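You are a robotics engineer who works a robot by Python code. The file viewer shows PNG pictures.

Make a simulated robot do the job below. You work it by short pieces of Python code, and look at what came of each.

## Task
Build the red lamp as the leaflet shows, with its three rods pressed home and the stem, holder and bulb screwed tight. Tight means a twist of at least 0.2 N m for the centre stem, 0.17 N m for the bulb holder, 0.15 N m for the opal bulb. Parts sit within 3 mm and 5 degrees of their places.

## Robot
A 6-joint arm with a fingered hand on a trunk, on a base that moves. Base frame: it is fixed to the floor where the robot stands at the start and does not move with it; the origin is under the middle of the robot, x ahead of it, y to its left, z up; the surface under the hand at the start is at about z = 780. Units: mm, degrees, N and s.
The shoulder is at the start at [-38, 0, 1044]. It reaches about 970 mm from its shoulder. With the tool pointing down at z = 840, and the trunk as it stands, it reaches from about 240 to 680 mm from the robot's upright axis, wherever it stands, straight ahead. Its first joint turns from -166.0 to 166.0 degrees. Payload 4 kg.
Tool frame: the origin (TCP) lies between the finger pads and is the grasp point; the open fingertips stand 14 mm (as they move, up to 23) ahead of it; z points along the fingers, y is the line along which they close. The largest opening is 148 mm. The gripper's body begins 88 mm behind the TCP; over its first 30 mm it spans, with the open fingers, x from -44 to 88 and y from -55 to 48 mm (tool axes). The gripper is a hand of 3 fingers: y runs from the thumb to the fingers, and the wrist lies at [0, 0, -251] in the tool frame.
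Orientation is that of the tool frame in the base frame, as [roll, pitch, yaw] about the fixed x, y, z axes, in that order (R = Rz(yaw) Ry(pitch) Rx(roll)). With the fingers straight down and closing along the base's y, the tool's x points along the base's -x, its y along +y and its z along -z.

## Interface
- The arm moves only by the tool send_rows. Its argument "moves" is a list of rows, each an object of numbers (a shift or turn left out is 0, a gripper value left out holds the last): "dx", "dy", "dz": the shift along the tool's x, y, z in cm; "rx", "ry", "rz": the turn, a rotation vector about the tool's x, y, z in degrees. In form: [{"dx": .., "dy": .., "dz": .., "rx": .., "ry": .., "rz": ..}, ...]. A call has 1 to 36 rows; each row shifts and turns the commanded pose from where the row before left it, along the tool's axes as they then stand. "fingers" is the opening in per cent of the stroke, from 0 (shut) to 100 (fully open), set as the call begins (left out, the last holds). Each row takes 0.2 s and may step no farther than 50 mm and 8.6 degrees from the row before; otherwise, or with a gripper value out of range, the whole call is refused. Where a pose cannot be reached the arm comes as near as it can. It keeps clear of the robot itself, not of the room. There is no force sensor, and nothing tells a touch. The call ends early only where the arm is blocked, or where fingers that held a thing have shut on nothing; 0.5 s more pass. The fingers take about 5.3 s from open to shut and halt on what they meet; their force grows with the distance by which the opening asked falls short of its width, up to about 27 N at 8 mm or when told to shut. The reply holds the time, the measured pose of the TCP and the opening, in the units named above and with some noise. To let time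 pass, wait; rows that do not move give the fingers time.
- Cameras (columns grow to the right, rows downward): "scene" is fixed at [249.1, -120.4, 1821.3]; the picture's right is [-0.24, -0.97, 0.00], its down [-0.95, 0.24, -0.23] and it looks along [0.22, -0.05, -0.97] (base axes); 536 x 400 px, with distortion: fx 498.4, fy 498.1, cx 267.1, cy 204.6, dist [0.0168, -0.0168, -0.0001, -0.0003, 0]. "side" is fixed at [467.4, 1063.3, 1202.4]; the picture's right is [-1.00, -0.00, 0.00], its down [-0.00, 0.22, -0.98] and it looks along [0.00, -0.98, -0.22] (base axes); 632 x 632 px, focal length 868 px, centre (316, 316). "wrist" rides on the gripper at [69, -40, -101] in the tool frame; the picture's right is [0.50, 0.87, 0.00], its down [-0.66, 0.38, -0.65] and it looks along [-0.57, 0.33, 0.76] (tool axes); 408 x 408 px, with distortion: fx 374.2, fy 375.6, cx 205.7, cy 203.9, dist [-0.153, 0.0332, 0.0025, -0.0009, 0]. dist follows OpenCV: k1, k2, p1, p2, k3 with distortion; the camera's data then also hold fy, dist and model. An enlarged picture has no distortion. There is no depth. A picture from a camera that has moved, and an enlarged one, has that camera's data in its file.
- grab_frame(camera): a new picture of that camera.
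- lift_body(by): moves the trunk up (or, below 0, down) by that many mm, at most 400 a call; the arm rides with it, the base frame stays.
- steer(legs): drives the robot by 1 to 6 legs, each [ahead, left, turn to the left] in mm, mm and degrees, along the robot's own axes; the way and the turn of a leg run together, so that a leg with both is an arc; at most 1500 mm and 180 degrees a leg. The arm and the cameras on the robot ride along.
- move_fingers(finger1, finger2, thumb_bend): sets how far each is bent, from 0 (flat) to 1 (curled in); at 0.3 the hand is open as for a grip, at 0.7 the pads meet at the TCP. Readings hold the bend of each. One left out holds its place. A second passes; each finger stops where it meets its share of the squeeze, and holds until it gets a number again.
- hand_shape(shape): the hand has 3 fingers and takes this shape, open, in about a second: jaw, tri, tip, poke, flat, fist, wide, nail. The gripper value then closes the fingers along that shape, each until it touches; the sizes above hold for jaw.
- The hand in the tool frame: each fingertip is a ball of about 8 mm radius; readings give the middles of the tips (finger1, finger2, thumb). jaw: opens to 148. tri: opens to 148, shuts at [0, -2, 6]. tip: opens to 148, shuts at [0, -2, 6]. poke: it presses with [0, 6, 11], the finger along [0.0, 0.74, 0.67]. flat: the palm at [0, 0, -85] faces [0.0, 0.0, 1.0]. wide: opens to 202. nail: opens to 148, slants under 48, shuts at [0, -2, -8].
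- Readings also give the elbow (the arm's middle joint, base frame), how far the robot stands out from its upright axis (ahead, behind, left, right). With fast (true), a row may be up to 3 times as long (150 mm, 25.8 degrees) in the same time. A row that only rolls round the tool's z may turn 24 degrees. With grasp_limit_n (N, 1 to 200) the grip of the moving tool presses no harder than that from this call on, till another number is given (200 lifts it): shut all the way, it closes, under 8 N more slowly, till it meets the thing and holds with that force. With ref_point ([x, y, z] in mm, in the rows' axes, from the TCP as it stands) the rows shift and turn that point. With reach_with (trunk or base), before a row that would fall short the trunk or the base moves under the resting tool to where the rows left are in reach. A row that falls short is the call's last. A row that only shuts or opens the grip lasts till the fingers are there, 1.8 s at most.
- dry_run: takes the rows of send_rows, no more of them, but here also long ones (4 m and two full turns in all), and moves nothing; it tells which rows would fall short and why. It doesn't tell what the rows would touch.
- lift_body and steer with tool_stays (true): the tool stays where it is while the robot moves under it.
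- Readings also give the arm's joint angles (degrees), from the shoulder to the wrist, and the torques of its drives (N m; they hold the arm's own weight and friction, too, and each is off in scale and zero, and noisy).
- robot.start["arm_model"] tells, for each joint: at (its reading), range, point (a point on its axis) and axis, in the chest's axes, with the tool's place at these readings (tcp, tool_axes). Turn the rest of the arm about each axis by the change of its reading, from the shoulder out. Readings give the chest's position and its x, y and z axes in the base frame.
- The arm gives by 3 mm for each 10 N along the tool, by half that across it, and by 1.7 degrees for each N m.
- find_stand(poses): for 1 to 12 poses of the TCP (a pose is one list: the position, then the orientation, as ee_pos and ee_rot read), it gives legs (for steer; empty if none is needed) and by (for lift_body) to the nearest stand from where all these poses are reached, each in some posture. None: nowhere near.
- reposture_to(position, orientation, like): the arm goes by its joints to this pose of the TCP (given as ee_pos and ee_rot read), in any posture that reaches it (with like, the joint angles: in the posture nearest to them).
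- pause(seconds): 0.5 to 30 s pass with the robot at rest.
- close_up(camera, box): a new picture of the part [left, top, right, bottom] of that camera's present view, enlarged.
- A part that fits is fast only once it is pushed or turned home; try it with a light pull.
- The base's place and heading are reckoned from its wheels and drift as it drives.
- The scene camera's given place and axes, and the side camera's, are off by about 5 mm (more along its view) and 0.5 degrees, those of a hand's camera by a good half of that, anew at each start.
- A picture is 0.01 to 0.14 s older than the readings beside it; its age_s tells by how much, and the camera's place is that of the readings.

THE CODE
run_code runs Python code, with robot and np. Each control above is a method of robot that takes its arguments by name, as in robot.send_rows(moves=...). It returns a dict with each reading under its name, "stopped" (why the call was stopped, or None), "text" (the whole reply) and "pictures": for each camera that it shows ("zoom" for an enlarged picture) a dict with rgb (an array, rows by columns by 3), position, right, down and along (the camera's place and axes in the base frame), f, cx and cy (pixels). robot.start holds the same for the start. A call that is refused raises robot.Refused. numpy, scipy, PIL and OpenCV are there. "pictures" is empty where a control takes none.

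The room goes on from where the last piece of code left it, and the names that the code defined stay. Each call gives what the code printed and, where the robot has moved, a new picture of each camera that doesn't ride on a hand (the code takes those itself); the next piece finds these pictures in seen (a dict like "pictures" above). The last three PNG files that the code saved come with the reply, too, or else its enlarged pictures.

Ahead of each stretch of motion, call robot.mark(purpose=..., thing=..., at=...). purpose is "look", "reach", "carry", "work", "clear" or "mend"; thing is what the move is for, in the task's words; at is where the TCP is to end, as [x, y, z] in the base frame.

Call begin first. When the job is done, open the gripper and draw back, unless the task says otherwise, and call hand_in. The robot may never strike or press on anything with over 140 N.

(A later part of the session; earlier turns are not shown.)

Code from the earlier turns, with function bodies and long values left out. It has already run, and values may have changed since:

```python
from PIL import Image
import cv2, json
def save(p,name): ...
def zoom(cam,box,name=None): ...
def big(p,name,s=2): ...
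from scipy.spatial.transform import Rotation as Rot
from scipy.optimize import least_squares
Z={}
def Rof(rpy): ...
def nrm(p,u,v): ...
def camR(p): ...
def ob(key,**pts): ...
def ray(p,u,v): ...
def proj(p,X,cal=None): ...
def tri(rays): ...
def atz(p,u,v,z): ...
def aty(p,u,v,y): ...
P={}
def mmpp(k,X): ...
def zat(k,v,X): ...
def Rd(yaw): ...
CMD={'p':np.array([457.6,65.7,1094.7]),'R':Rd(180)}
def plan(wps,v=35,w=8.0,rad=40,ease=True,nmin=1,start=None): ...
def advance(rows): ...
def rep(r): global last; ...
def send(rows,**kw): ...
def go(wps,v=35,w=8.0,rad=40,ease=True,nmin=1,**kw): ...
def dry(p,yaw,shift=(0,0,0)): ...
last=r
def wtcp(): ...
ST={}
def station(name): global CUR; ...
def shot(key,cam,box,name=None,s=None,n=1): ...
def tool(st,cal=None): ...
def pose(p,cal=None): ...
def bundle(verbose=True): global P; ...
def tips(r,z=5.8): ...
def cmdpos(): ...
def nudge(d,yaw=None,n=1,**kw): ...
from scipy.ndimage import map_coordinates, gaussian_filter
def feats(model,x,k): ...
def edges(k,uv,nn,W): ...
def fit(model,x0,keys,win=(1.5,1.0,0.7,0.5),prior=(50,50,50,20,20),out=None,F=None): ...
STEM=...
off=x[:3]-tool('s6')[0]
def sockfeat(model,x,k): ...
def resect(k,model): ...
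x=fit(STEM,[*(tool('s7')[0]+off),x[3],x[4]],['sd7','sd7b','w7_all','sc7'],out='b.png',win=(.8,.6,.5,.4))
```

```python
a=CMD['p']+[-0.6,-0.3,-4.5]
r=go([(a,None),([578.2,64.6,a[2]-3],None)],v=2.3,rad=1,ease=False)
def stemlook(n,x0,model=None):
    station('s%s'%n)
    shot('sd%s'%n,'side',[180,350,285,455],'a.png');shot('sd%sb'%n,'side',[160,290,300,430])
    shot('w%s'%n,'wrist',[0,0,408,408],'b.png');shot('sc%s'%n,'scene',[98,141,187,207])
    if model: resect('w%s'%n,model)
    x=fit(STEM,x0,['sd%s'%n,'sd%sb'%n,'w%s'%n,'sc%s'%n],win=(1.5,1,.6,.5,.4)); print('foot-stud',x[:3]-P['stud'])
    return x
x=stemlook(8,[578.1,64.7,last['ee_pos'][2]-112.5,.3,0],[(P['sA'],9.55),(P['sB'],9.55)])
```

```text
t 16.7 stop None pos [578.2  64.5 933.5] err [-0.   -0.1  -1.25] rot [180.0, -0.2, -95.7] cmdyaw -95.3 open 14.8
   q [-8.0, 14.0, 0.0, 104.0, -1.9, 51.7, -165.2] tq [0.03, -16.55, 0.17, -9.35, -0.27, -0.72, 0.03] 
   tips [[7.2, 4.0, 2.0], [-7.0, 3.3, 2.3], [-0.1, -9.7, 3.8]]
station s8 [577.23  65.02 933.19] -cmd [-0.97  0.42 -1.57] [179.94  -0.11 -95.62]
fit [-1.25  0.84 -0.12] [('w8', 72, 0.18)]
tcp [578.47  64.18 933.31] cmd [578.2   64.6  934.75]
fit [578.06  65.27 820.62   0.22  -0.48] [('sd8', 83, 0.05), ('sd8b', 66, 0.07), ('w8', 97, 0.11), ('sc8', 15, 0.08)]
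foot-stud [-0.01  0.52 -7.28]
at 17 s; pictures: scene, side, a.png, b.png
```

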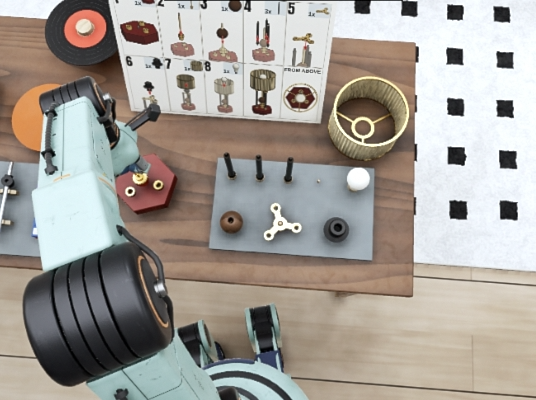

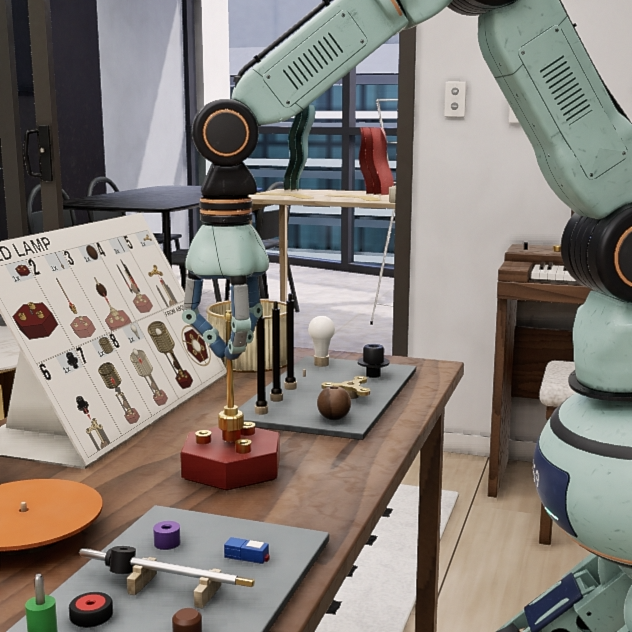

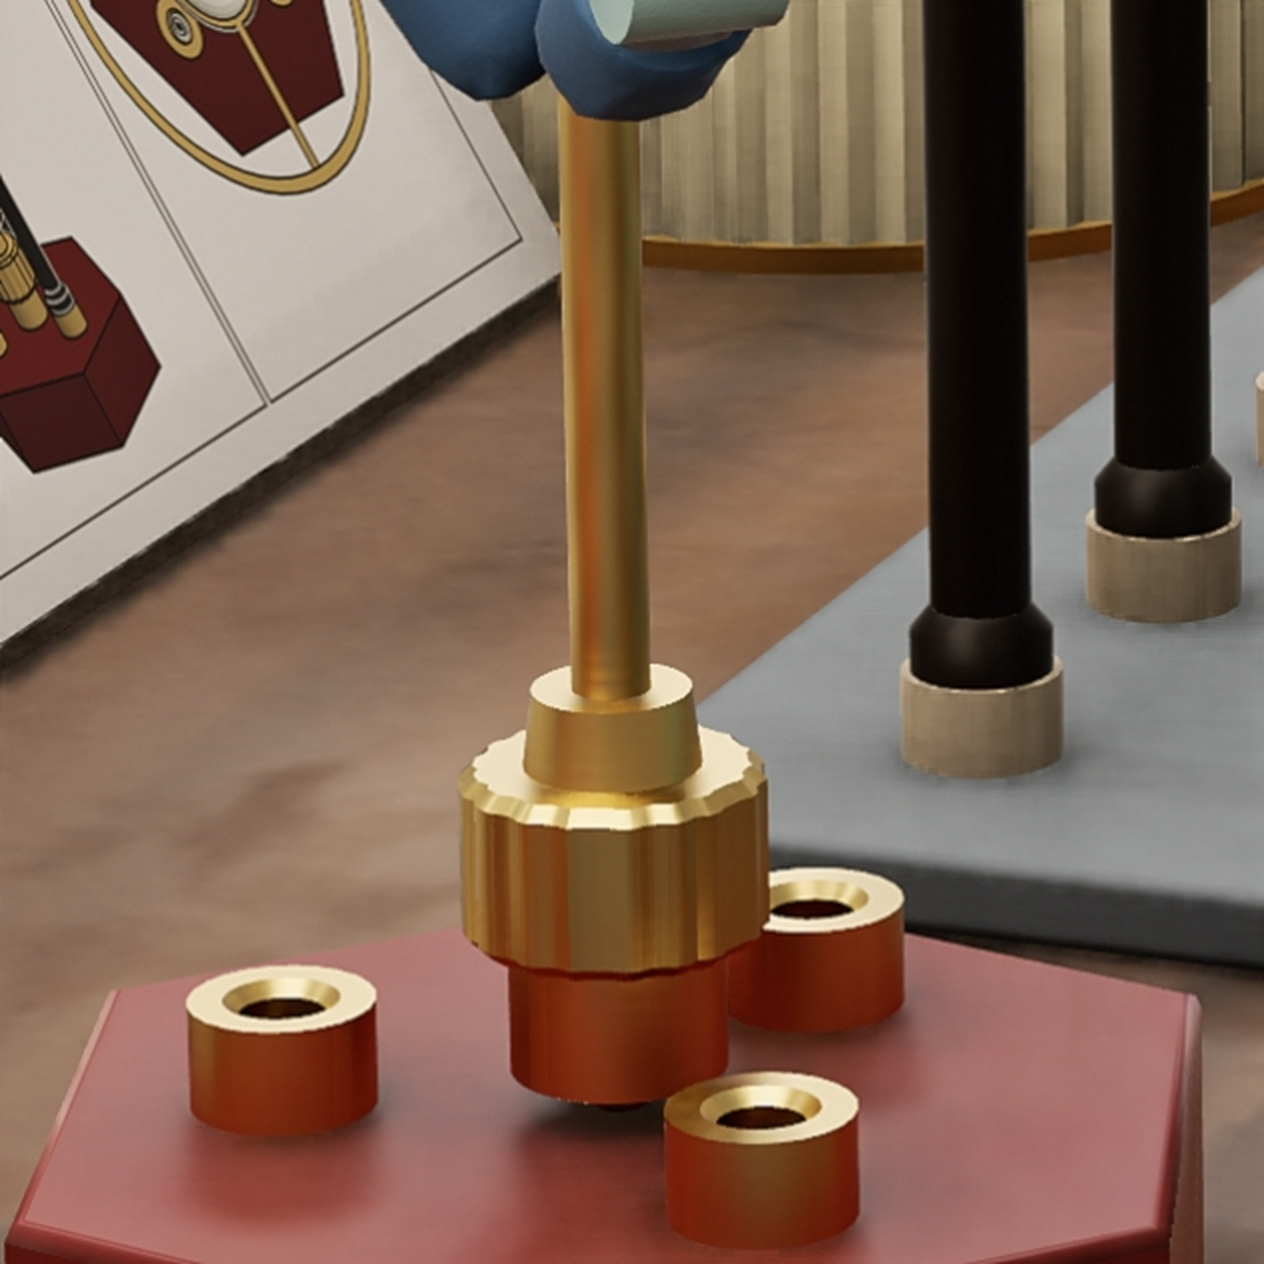

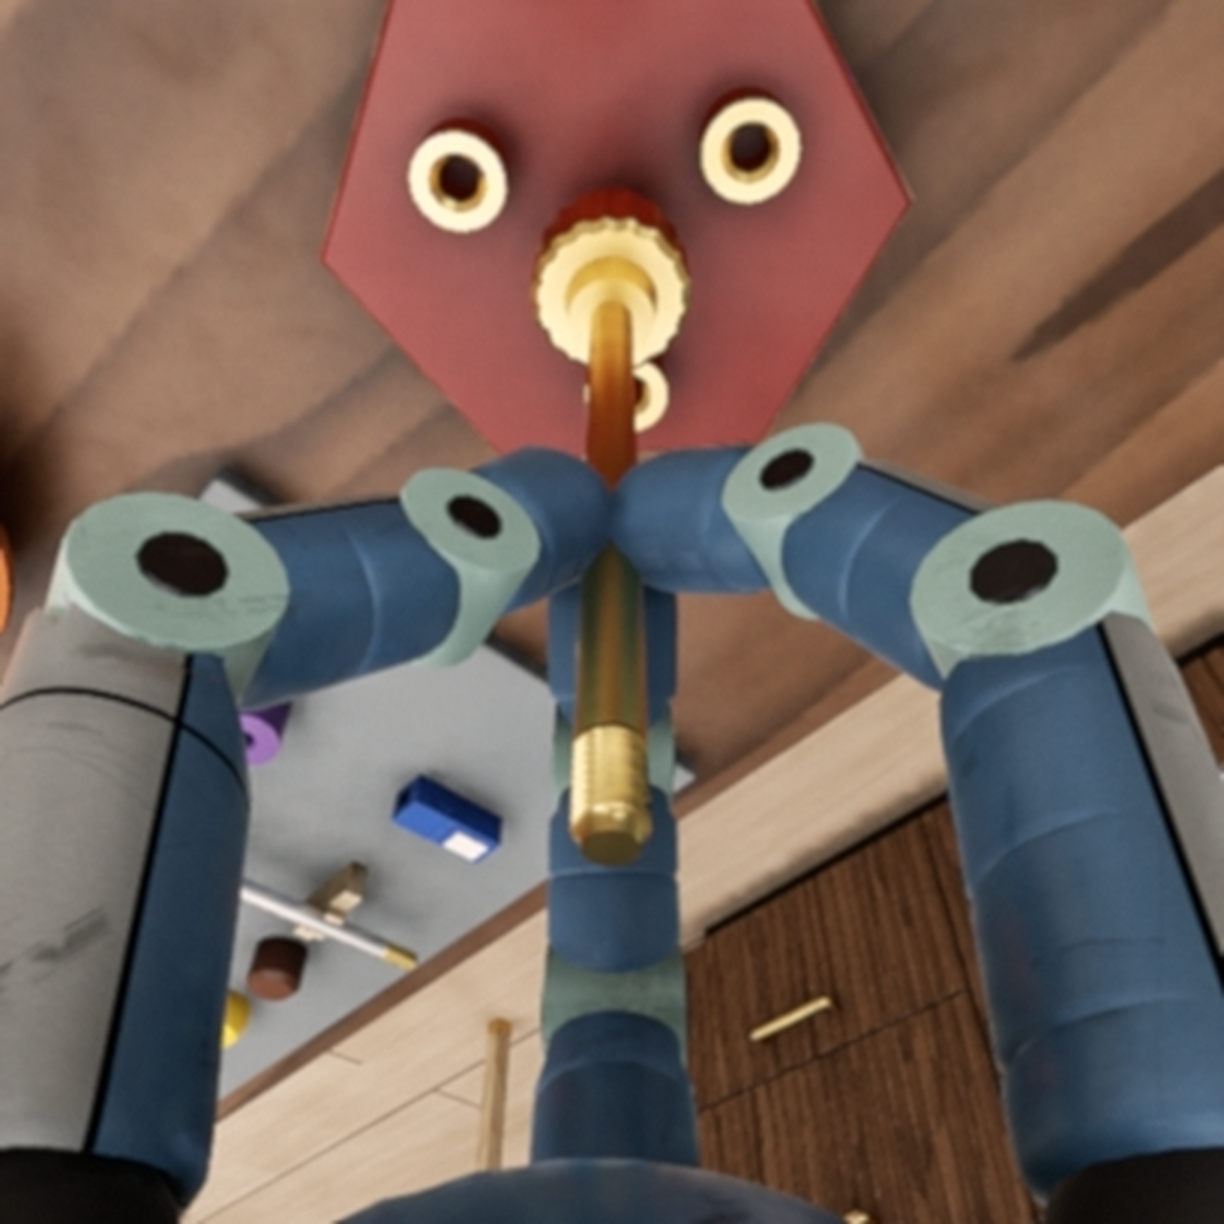

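```python
def twist(deg,dz=0,step=22,ease=True,**kw):
    n=1
    while True:
        wt=np.array([min(1,(i+1)/2,(n-i)/2.5) for i in range(n)]) if ease else np.ones(n)
        if wt.sum()*step>=abs(deg)-1e-6: break
        n+=1
    wt/=wt.sum()
    return send([dict(rz=float(deg*w),dz=float(dz/10*w)) for w in wt],**kw)
robot.mark(purpose='work',thing='centre stem',at=[578,65,929])
try: r=twist(150,2.6)
except robot.Refused as e:
    print(e); r=twist(150,2.6,step=8.5)
x=stemlook(9,[578.1,64.7,last['ee_pos'][2]-112.5,0,0])
```

```text
t 18.8 stop None pos [579.   65.3 933.2] err [0.8  0.7  1.05] rot [179.8, -0.1, 114.6] cmdyaw 114.7 open 14.9
   q [-7.9, 14.1, 0.0, 104.1, -1.6, 51.5, -15.5] tq [0.3, -16.01, 0.14, -6.81, 0.0, -0.15, 0.07] 
   tips [[7.2, 4.0, 2.0], [-7.0, 3.3, 2.3], [-0.1, -9.7, 3.8]]
station s9 [579.06  65.34 932.75] -cmd [0.86 0.74 0.6 ] [179.8   -0.15 114.64]
fit [578.19  64.84 820.21   0.     0.01] [('sd9', 78, 0.09), ('sd9b', 57, 0.07), ('w9', 84, 0.17), ('sc9', 7, 0.14)]
foot-stud [ 0.12  0.09 -7.68]
at 19 s; pictures: scene, side, a.png, b.png
```

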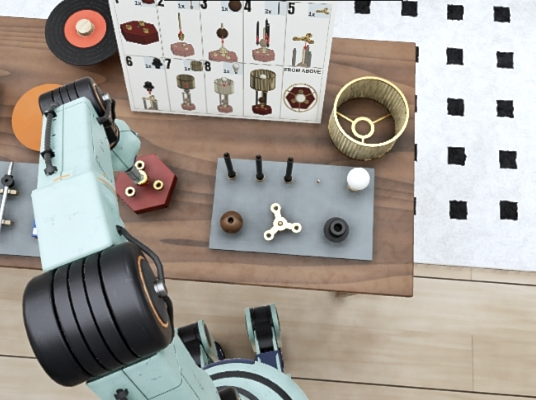

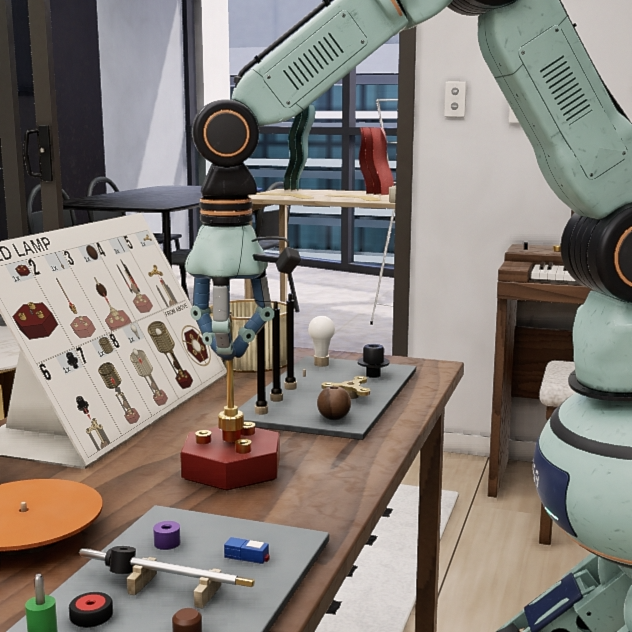

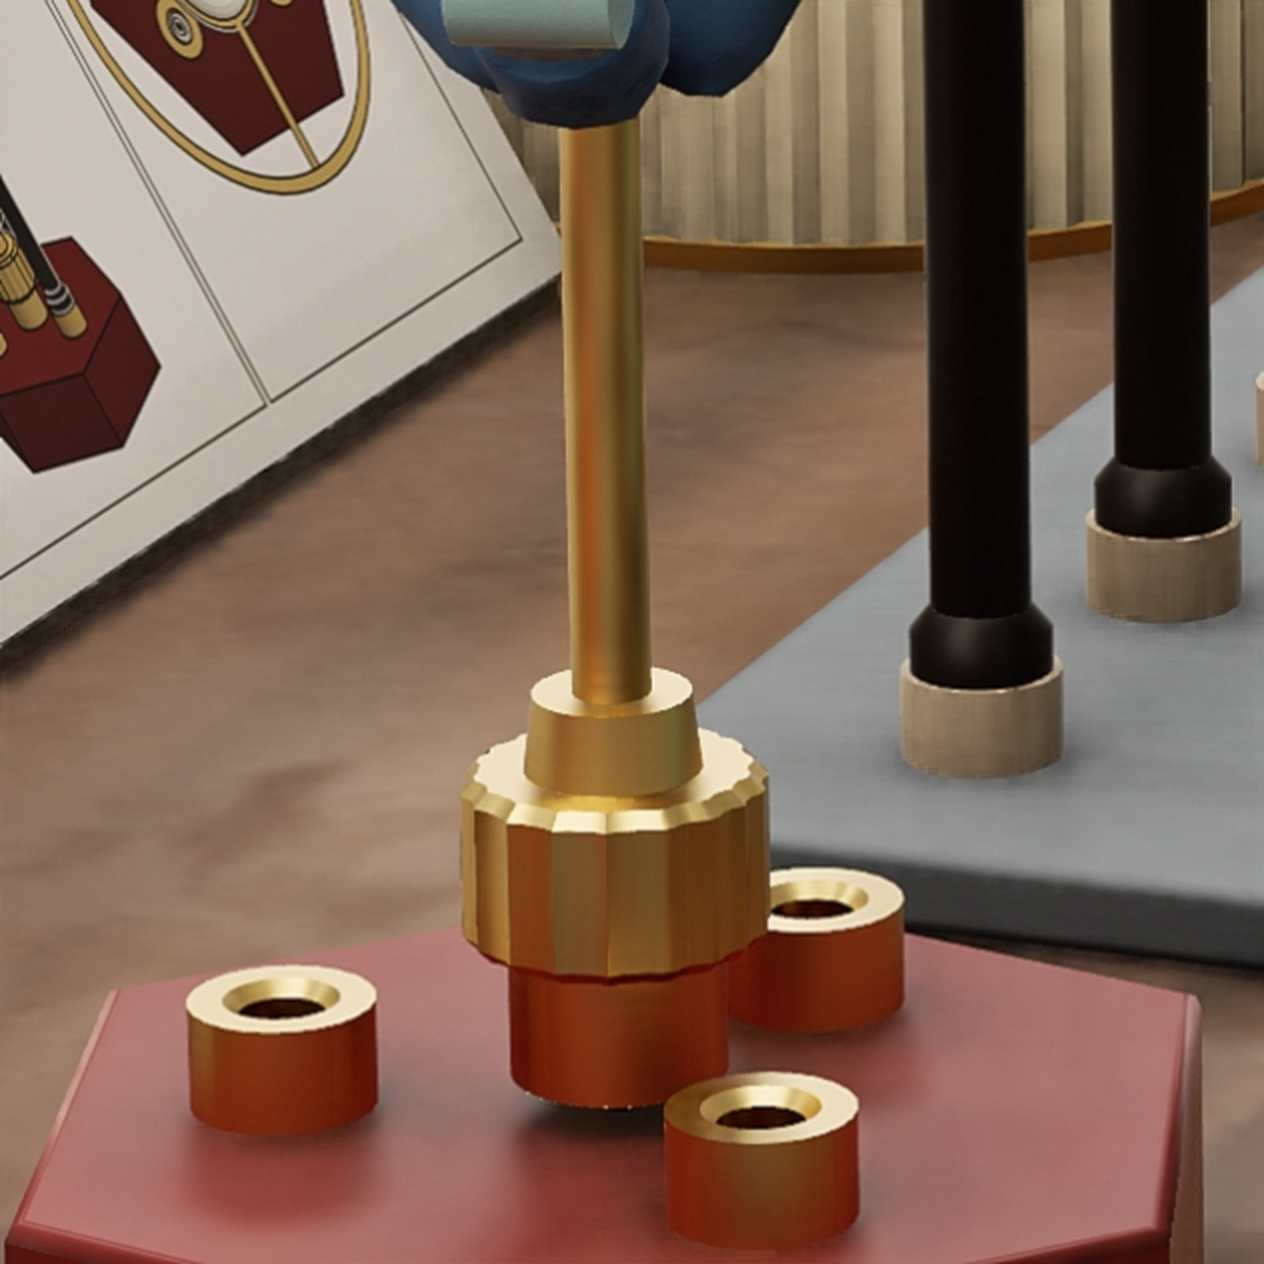

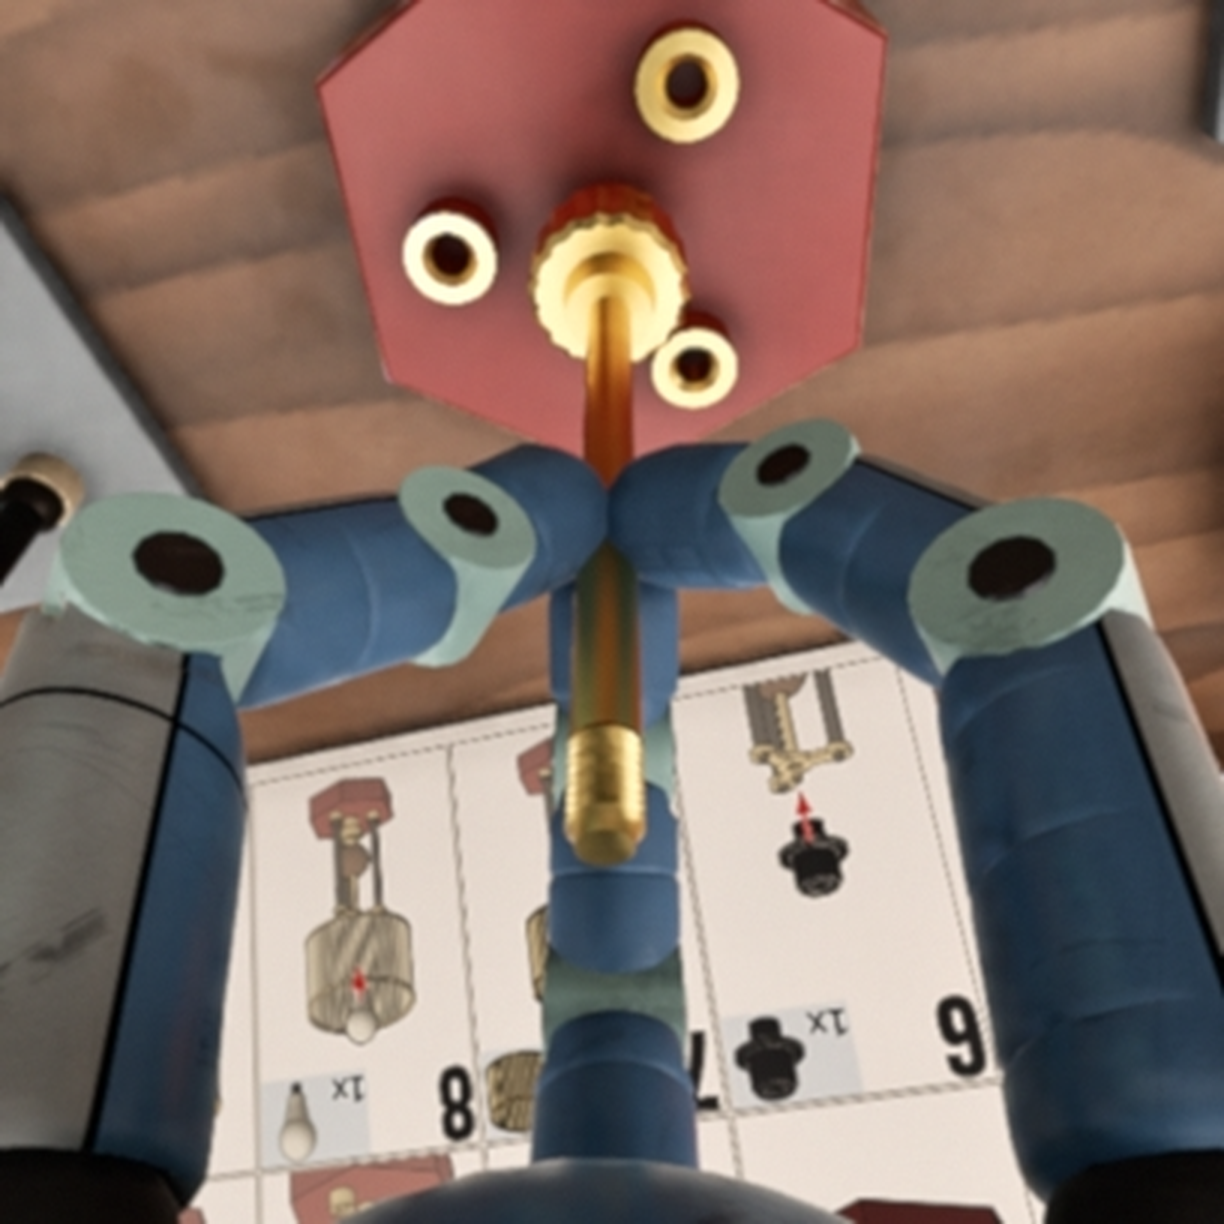

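```python
ob('w9',sA=(695,367),sB=(450,257),sC=(687,85)); ob('w8',sA=(458,180),sB=(751,150))
r=twist(180,0.6)
x=stemlook(10,[578.1,64.7,819.7,0,0])
```

```text
t 21.1 stop None pos [577.4  64.5 932.3] err [-0.8  -0.1   0.75] rot [180.0, 0.2, -65.5] cmdyaw -65.3 open 14.9
   q [-7.8, 14.2, 0.0, 104.0, -1.5, 51.6, 164.3] tq [1.33, -15.24, 0.07, -9.32, -0.33, -1.23, 0.1] 
   tips [[7.2, 4.0, 2.0], [-7.0, 3.3, 2.3], [-0.1, -9.7, 3.8]]
station s10 [576.71  64.18 932.11] -cmd [-1.49 -0.42  0.55] [179.96   0.2  -65.5 ]
fit [578.14  65.48 819.75   0.17  -0.72] [('sd10', 71, 0.09), ('sd10b', 70, 0.08), ('w10', 39, 0.13), ('sc10', 15, 0.09)]
foot-stud [ 0.06  0.73 -8.15]
at 21 s; pictures: scene, side, a.png, b.png
```

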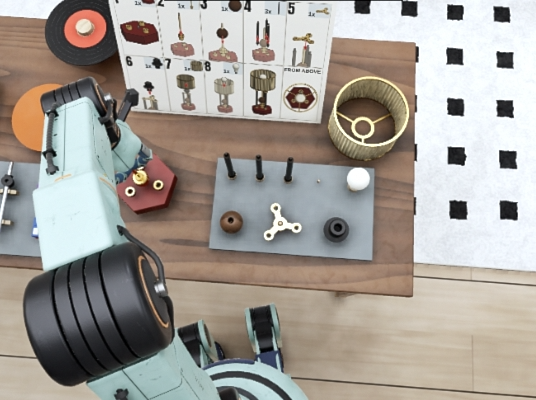

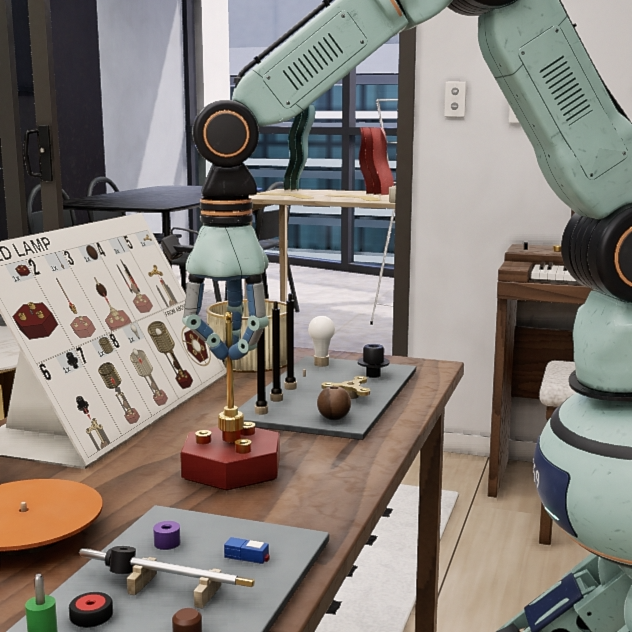

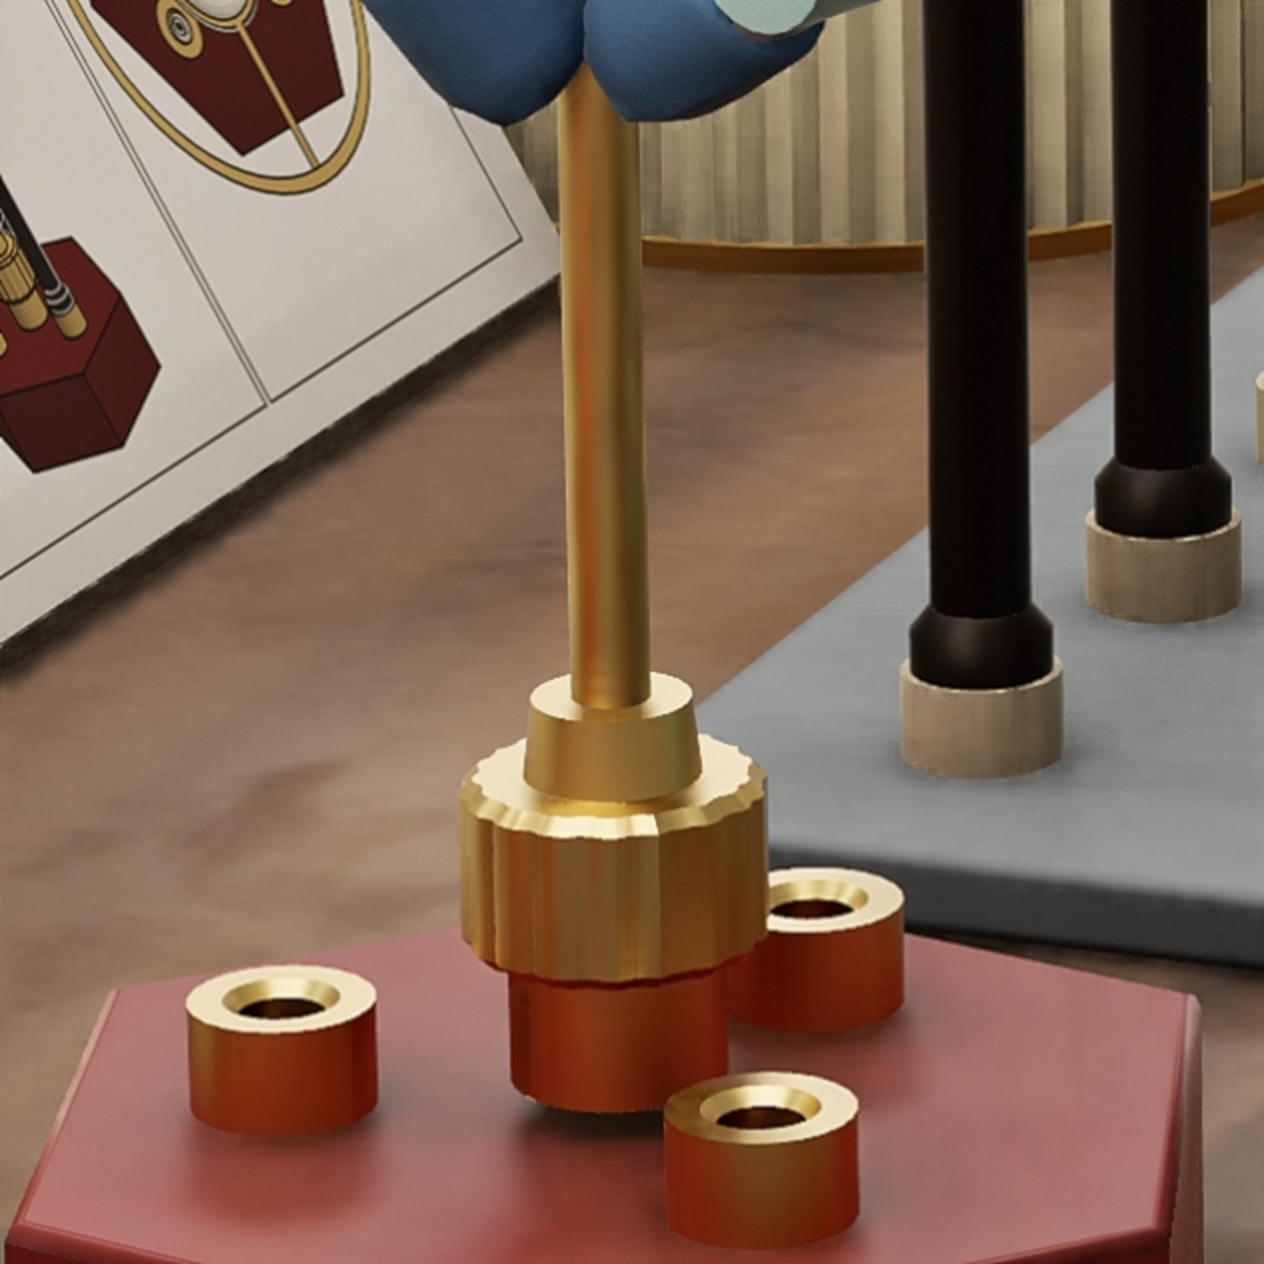

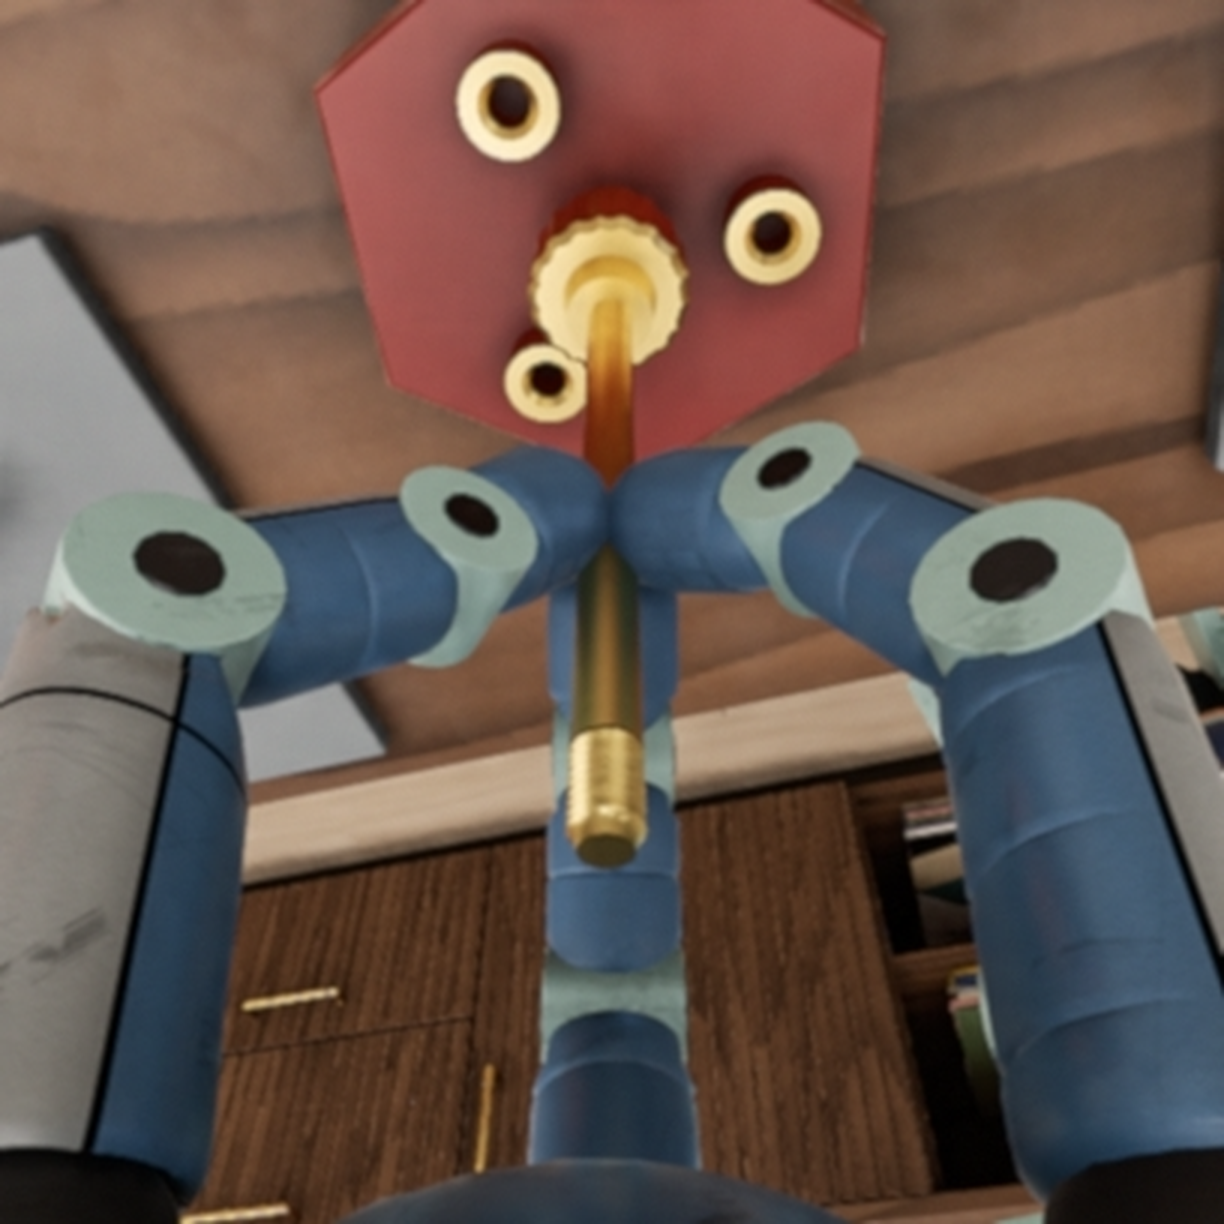

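```python
ob('w10',sA=(508,105),sB=(773,236),sC=(547,382))
def twrows(deg,dz=0,step=23,ease=True):
    n=1
    while True:
        wt=np.array([min(1,(i+1)/2,(n-i)/2.5) for i in range(n)]) if ease else np.ones(n)
        if wt.sum()*step>=abs(deg)-1e-6: break
        n+=1
    wt/=wt.sum()
    return [dict(rz=float(deg*w),dz=float(dz/10*w)) for w in wt]
def windback(deg,op,shift=(0,0,0)):
    rows=twrows(-deg); d=CMD['R'].T@np.array(shift,float)/10
    rows[0].update(dx=float(d[0]),dy=float(d[1]),dz=float(d[2]))
    return send([{'dx':0}]+rows,fingers=op)
r=windback(330,20,(-0.5,0,0.3))
station('s11');shot('w11','wrist',[0,0,408,408],'c.png')
r=send([{'dx':0}],fingers=0)
r=twist(330,1.0,step=23)
x=stemlook(12,[578.1,64.7,818.8,0,0])
```

```text
t 25.5 stop None pos [578.7  66.  931.7] err [ 1.    1.4  -0.15] rot [-179.8, 0.1, -95.2] cmdyaw -95.3 open 29.4
   q [-7.9, 14.1, 0.0, 104.1, -1.7, 51.2, -165.7] tq [-0.14, -15.76, -0.13, -6.85, -0.11, -0.11, 0.1] 
   tips [[19.5, 10.9, 5.9], [-20.2, 10.7, 6.3], [0.0, -22.5, 6.2]]
station s11 [578.84  65.58 932.72] -cmd [1.14 0.98 0.87] [-179.87    0.09  -95.21]
t 27.4 stop None pos [580.5  66.5 932.5] err [2.8  1.9  0.65] rot [-179.8, 0.2, -95.5] cmdyaw -95.3 open 3.5
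   q [-7.9, 14.2, 0.0, 104.2, -1.7, 51.1, -165.5] tq [0.9, -16.2, -0.32, -7.37, -0.21, -0.03, -0.02] 
   tips [[8.6, 4.4, 5.0], [-7.6, 4.7, 6.1], [-0.4, -8.5, 4.8]]
t 31.0 stop None pos [577.4  67.4 929.1] err [-0.3   2.8  -1.75] rot [-179.8, 0.1, -65.5] cmdyaw -65.3 open 2.8
   q [-8.1, 14.2, 0.0, 104.5, -1.6, 50.9, 164.8] tq [5.21, -17.57, -0.09, -8.82, -2.06, -0.48, -0.02] 
   tips [[6.9, -9.5, 0.9], [3.4, 10.7, 1.4], [-0.4, -6.5, 4.5]]
station s12 [576.73  67.26 929.77] -cmd [-0.97  2.66 -1.08] [-179.84    0.06  -65.41]
fit [578.68  63.12 820.68   0.63   0.12] [('sd12', 68, 0.04), ('sd12b', 68, 0.09), ('w12', 37, 0.25), ('sc12', 15, 0.08)]
foot-stud [ 0.6  -1.63 -7.22]
at 31 s; pictures: scene, side, c.png, a.png, b.png
```

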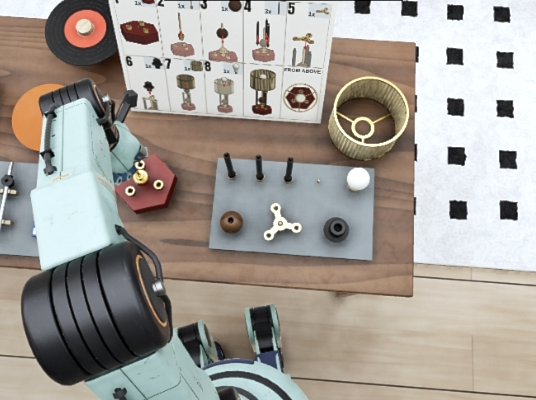

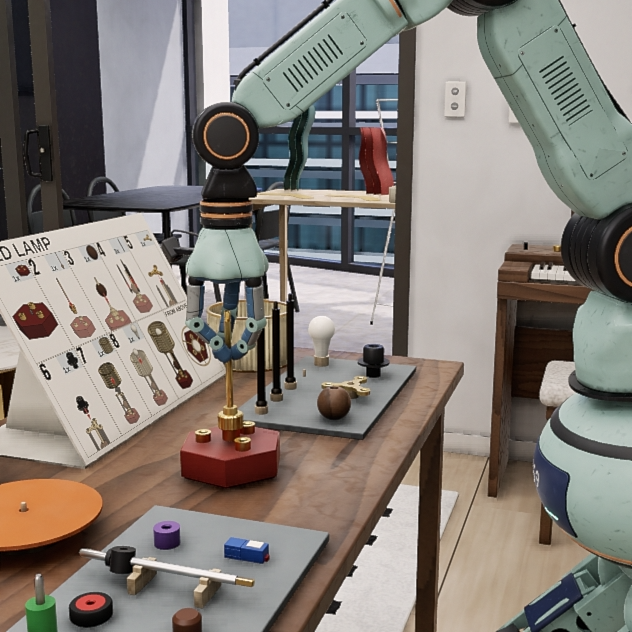

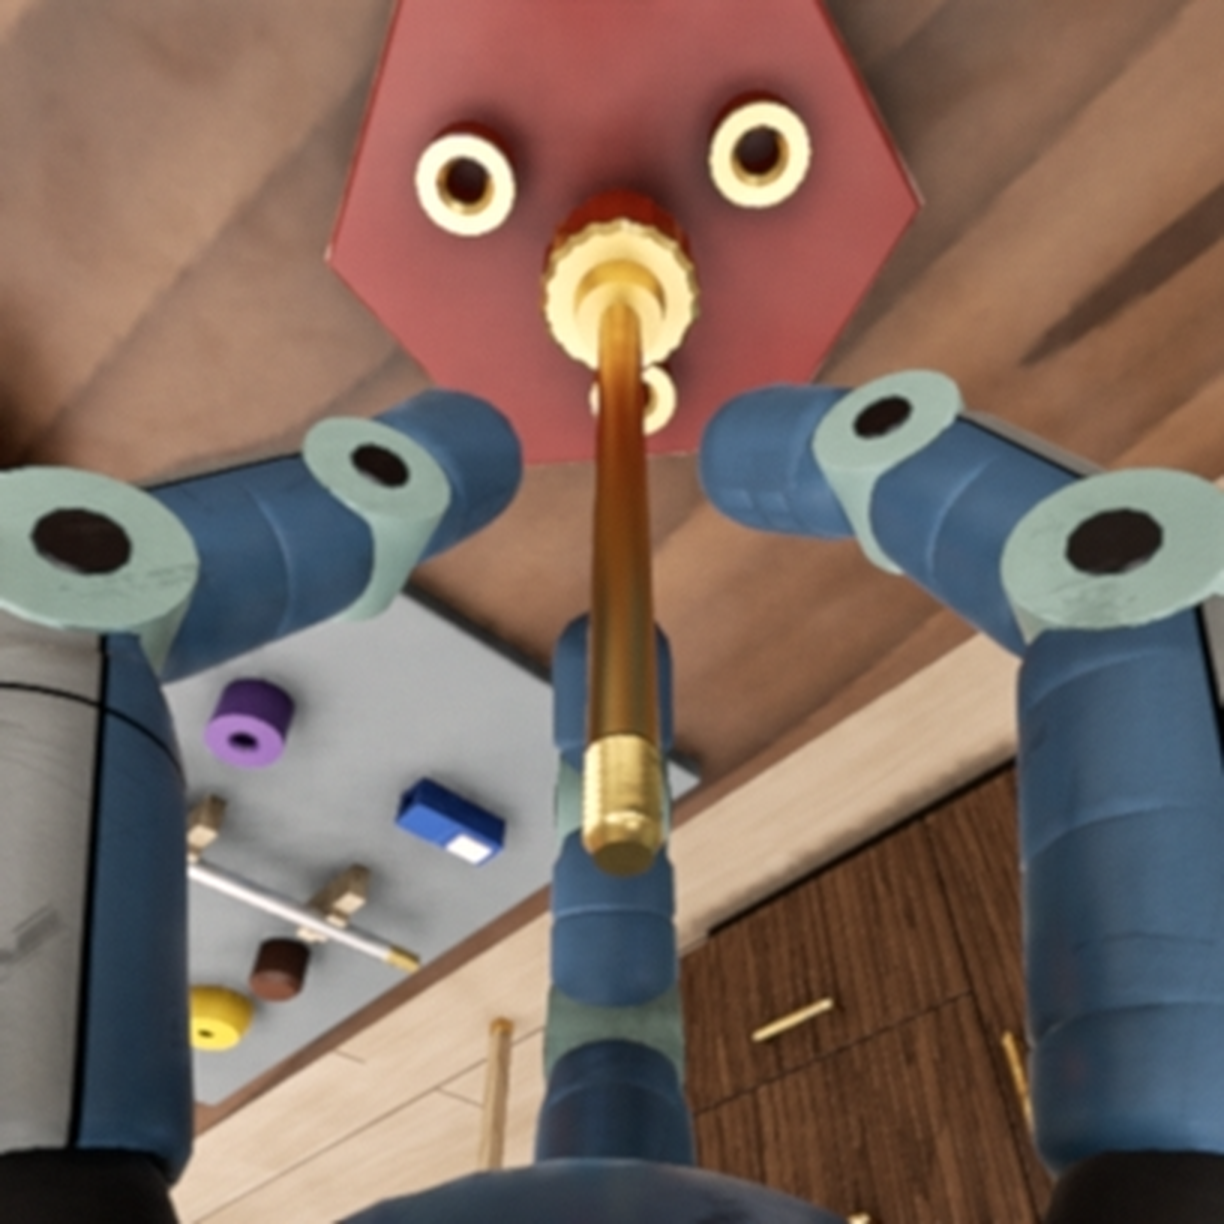

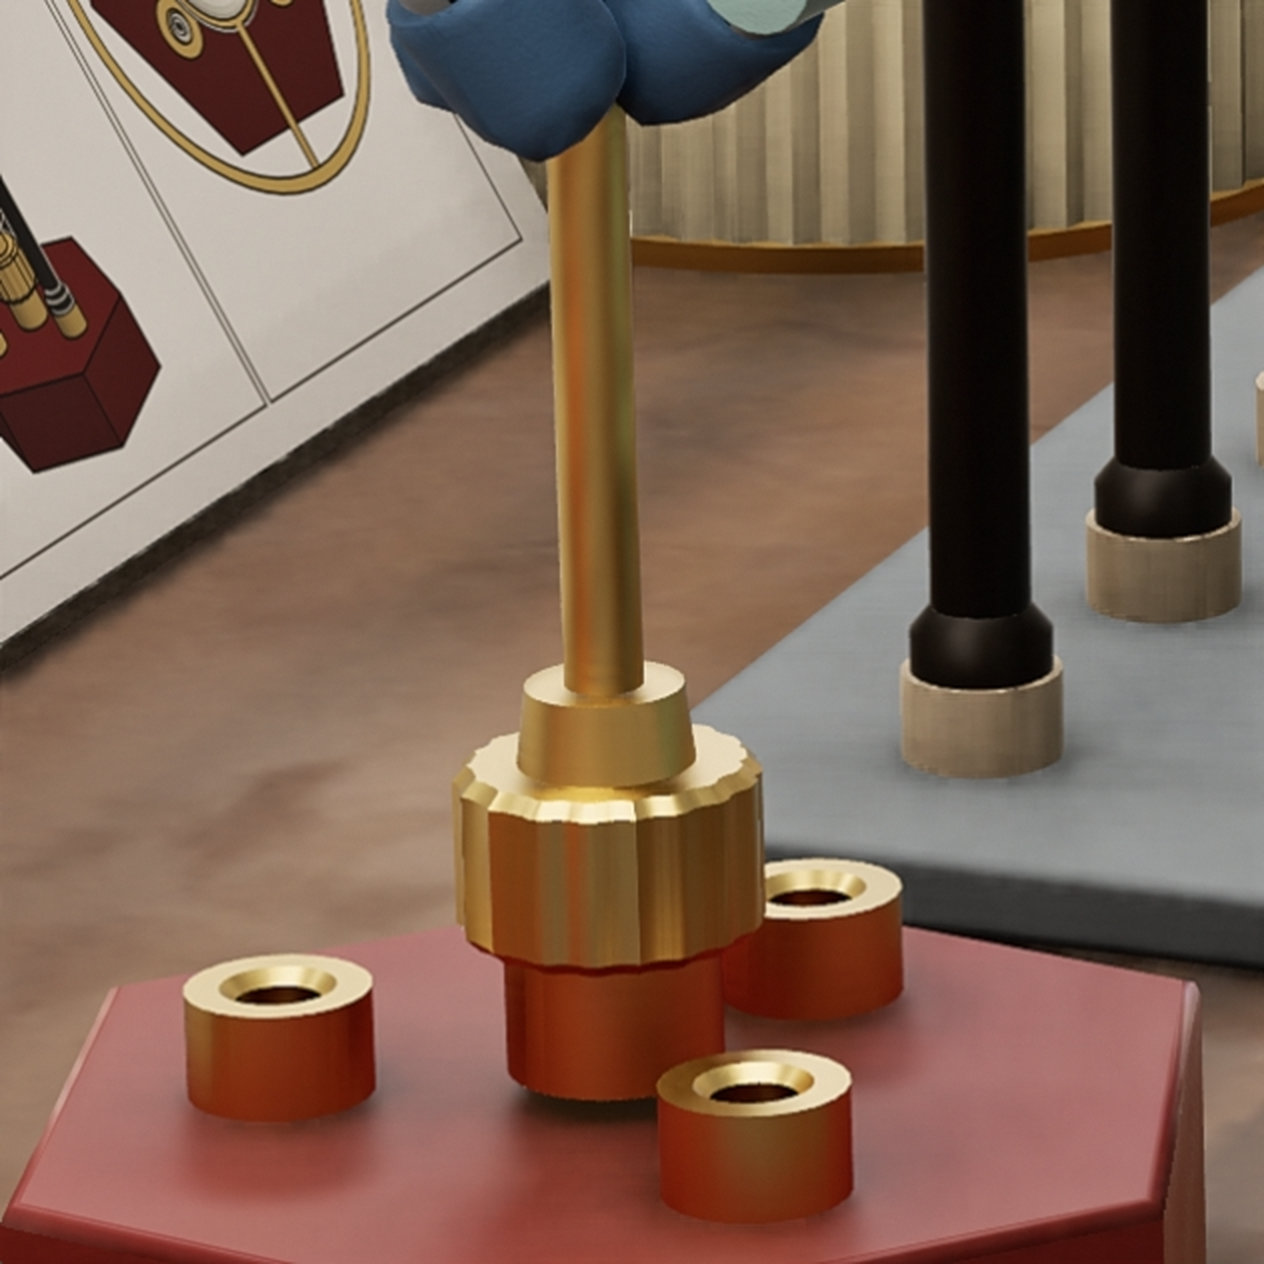

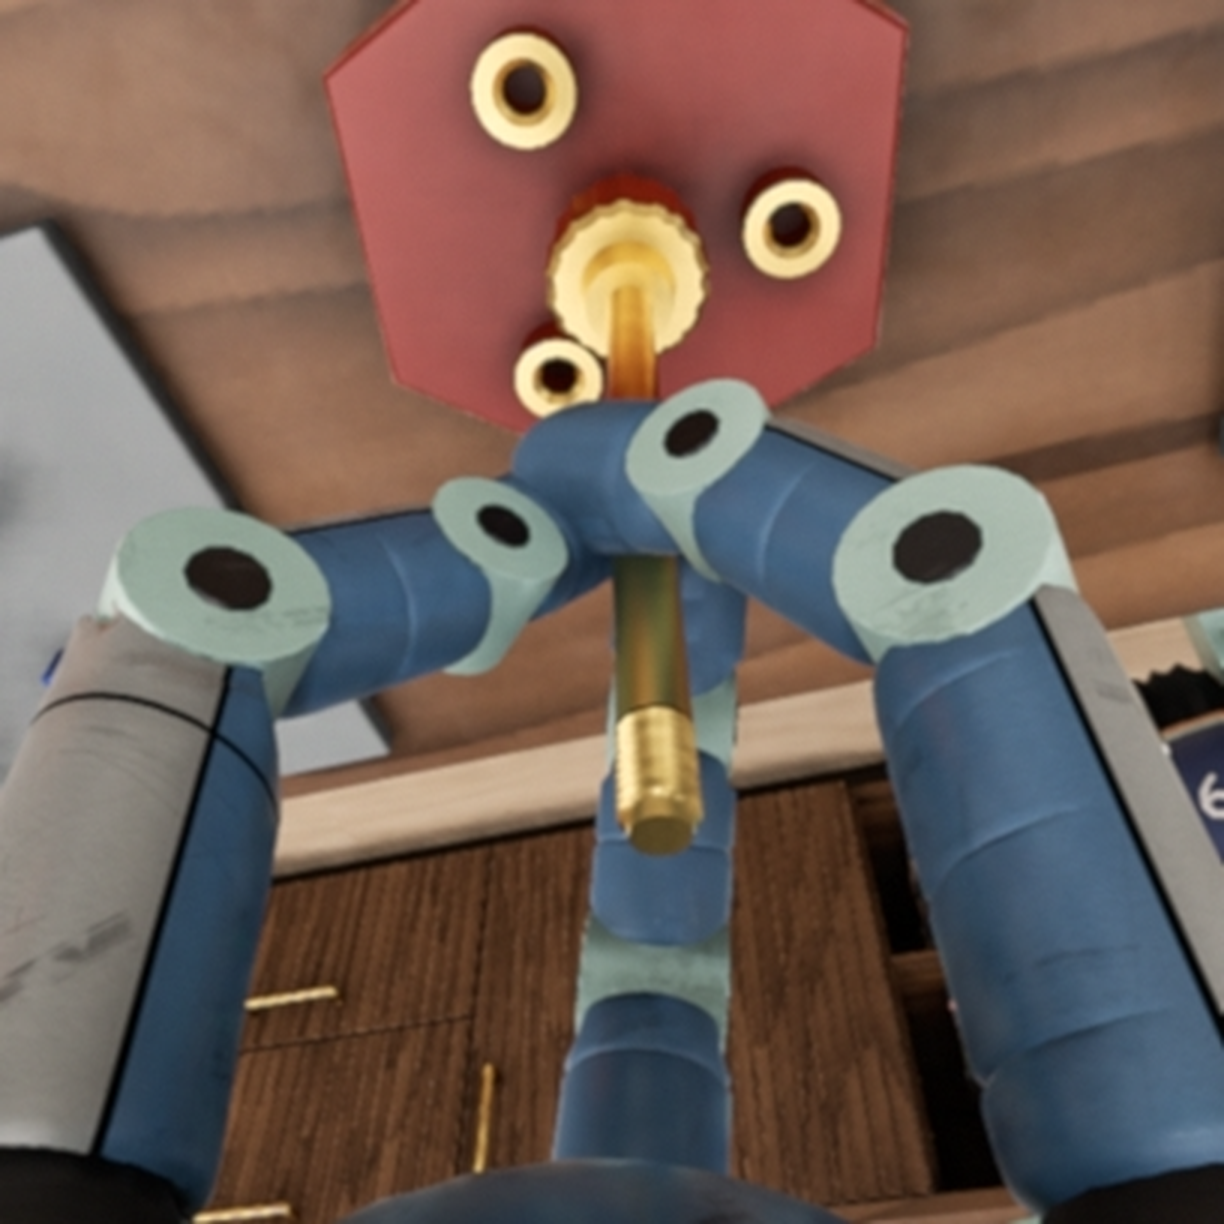

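```python
print(last['text'])
r=send([{'dx':0}],fingers=20)
x=stemlook(13,[578.1,64.7,818.8,0,0])
shot('w13k','wrist',[168,55,243,130],'c.png')
```

```text
time: 31.0
ee_pos: [577.4, 67.4, 929.1]
ee_rot: [-179.8, 0.1, -65.5]
opening: 2.8
shape: jaw
bend: [0.73, 0.73, 0.69]
fingertips: [[6.9, -9.5, 0.9], [3.4, 10.7, 1.4], [-0.4, -6.5, 4.5]]
joint angles: [-8.1, 14.2, 0.0, 104.5, -1.6, 50.9, 164.8]
joint torques: [5.21, -17.57, -0.09, -8.82, -2.06, -0.48, -0.02]
elbow: [288.1, 17.4, 1367.6]
joints allow a turn about the tool's z of: [0.0, -330.0]
trunk travel left (down, up): [-195.0, 122.0]
robot x, y, heading: [137.4, -2.6, -0.1]
stands out: [531.0, 310.0, 361.0, 260.0]
chest position: [69.1, 0.6, 1049.4]
chest axes: [[0.9836, 0.0046, -0.1805], [-0.0049, 1.0, -0.0009], [0.1805, 0.0018, 0.9836]]
t 32.5 stop None pos [579.3  63.7 931.4] err [ 1.6  -0.9   0.55] rot [-179.7, -0.2, -65.1] cmdyaw -65.3 open 30.9
   q [-7.9, 14.2, 0.0, 104.3, -1.9, 50.9, 164.5] tq [0.07, -15.36, 0.09, -6.95, 0.02, -0.04, 0.02] 
   tips [[18.7, 10.9, 6.3], [-18.7, 12.6, 6.3], [0.3, -22.7, 5.9]]
station s13 [578.67  63.97 931.23] -cmd [ 0.97 -0.63  0.38] [-179.68   -0.23  -65.18]
fit [577.94  65.75 819.07   0.16  -0.84] [('sd13', 81, 0.05), ('sd13b', 70, 0.07), ('w13', 56, 0.22), ('sc13', 15, 0.09)]
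foot-stud [-0.13  1.   -8.82]
at 33 s; pictures: scene, side, a.png, b.png, c.png
```

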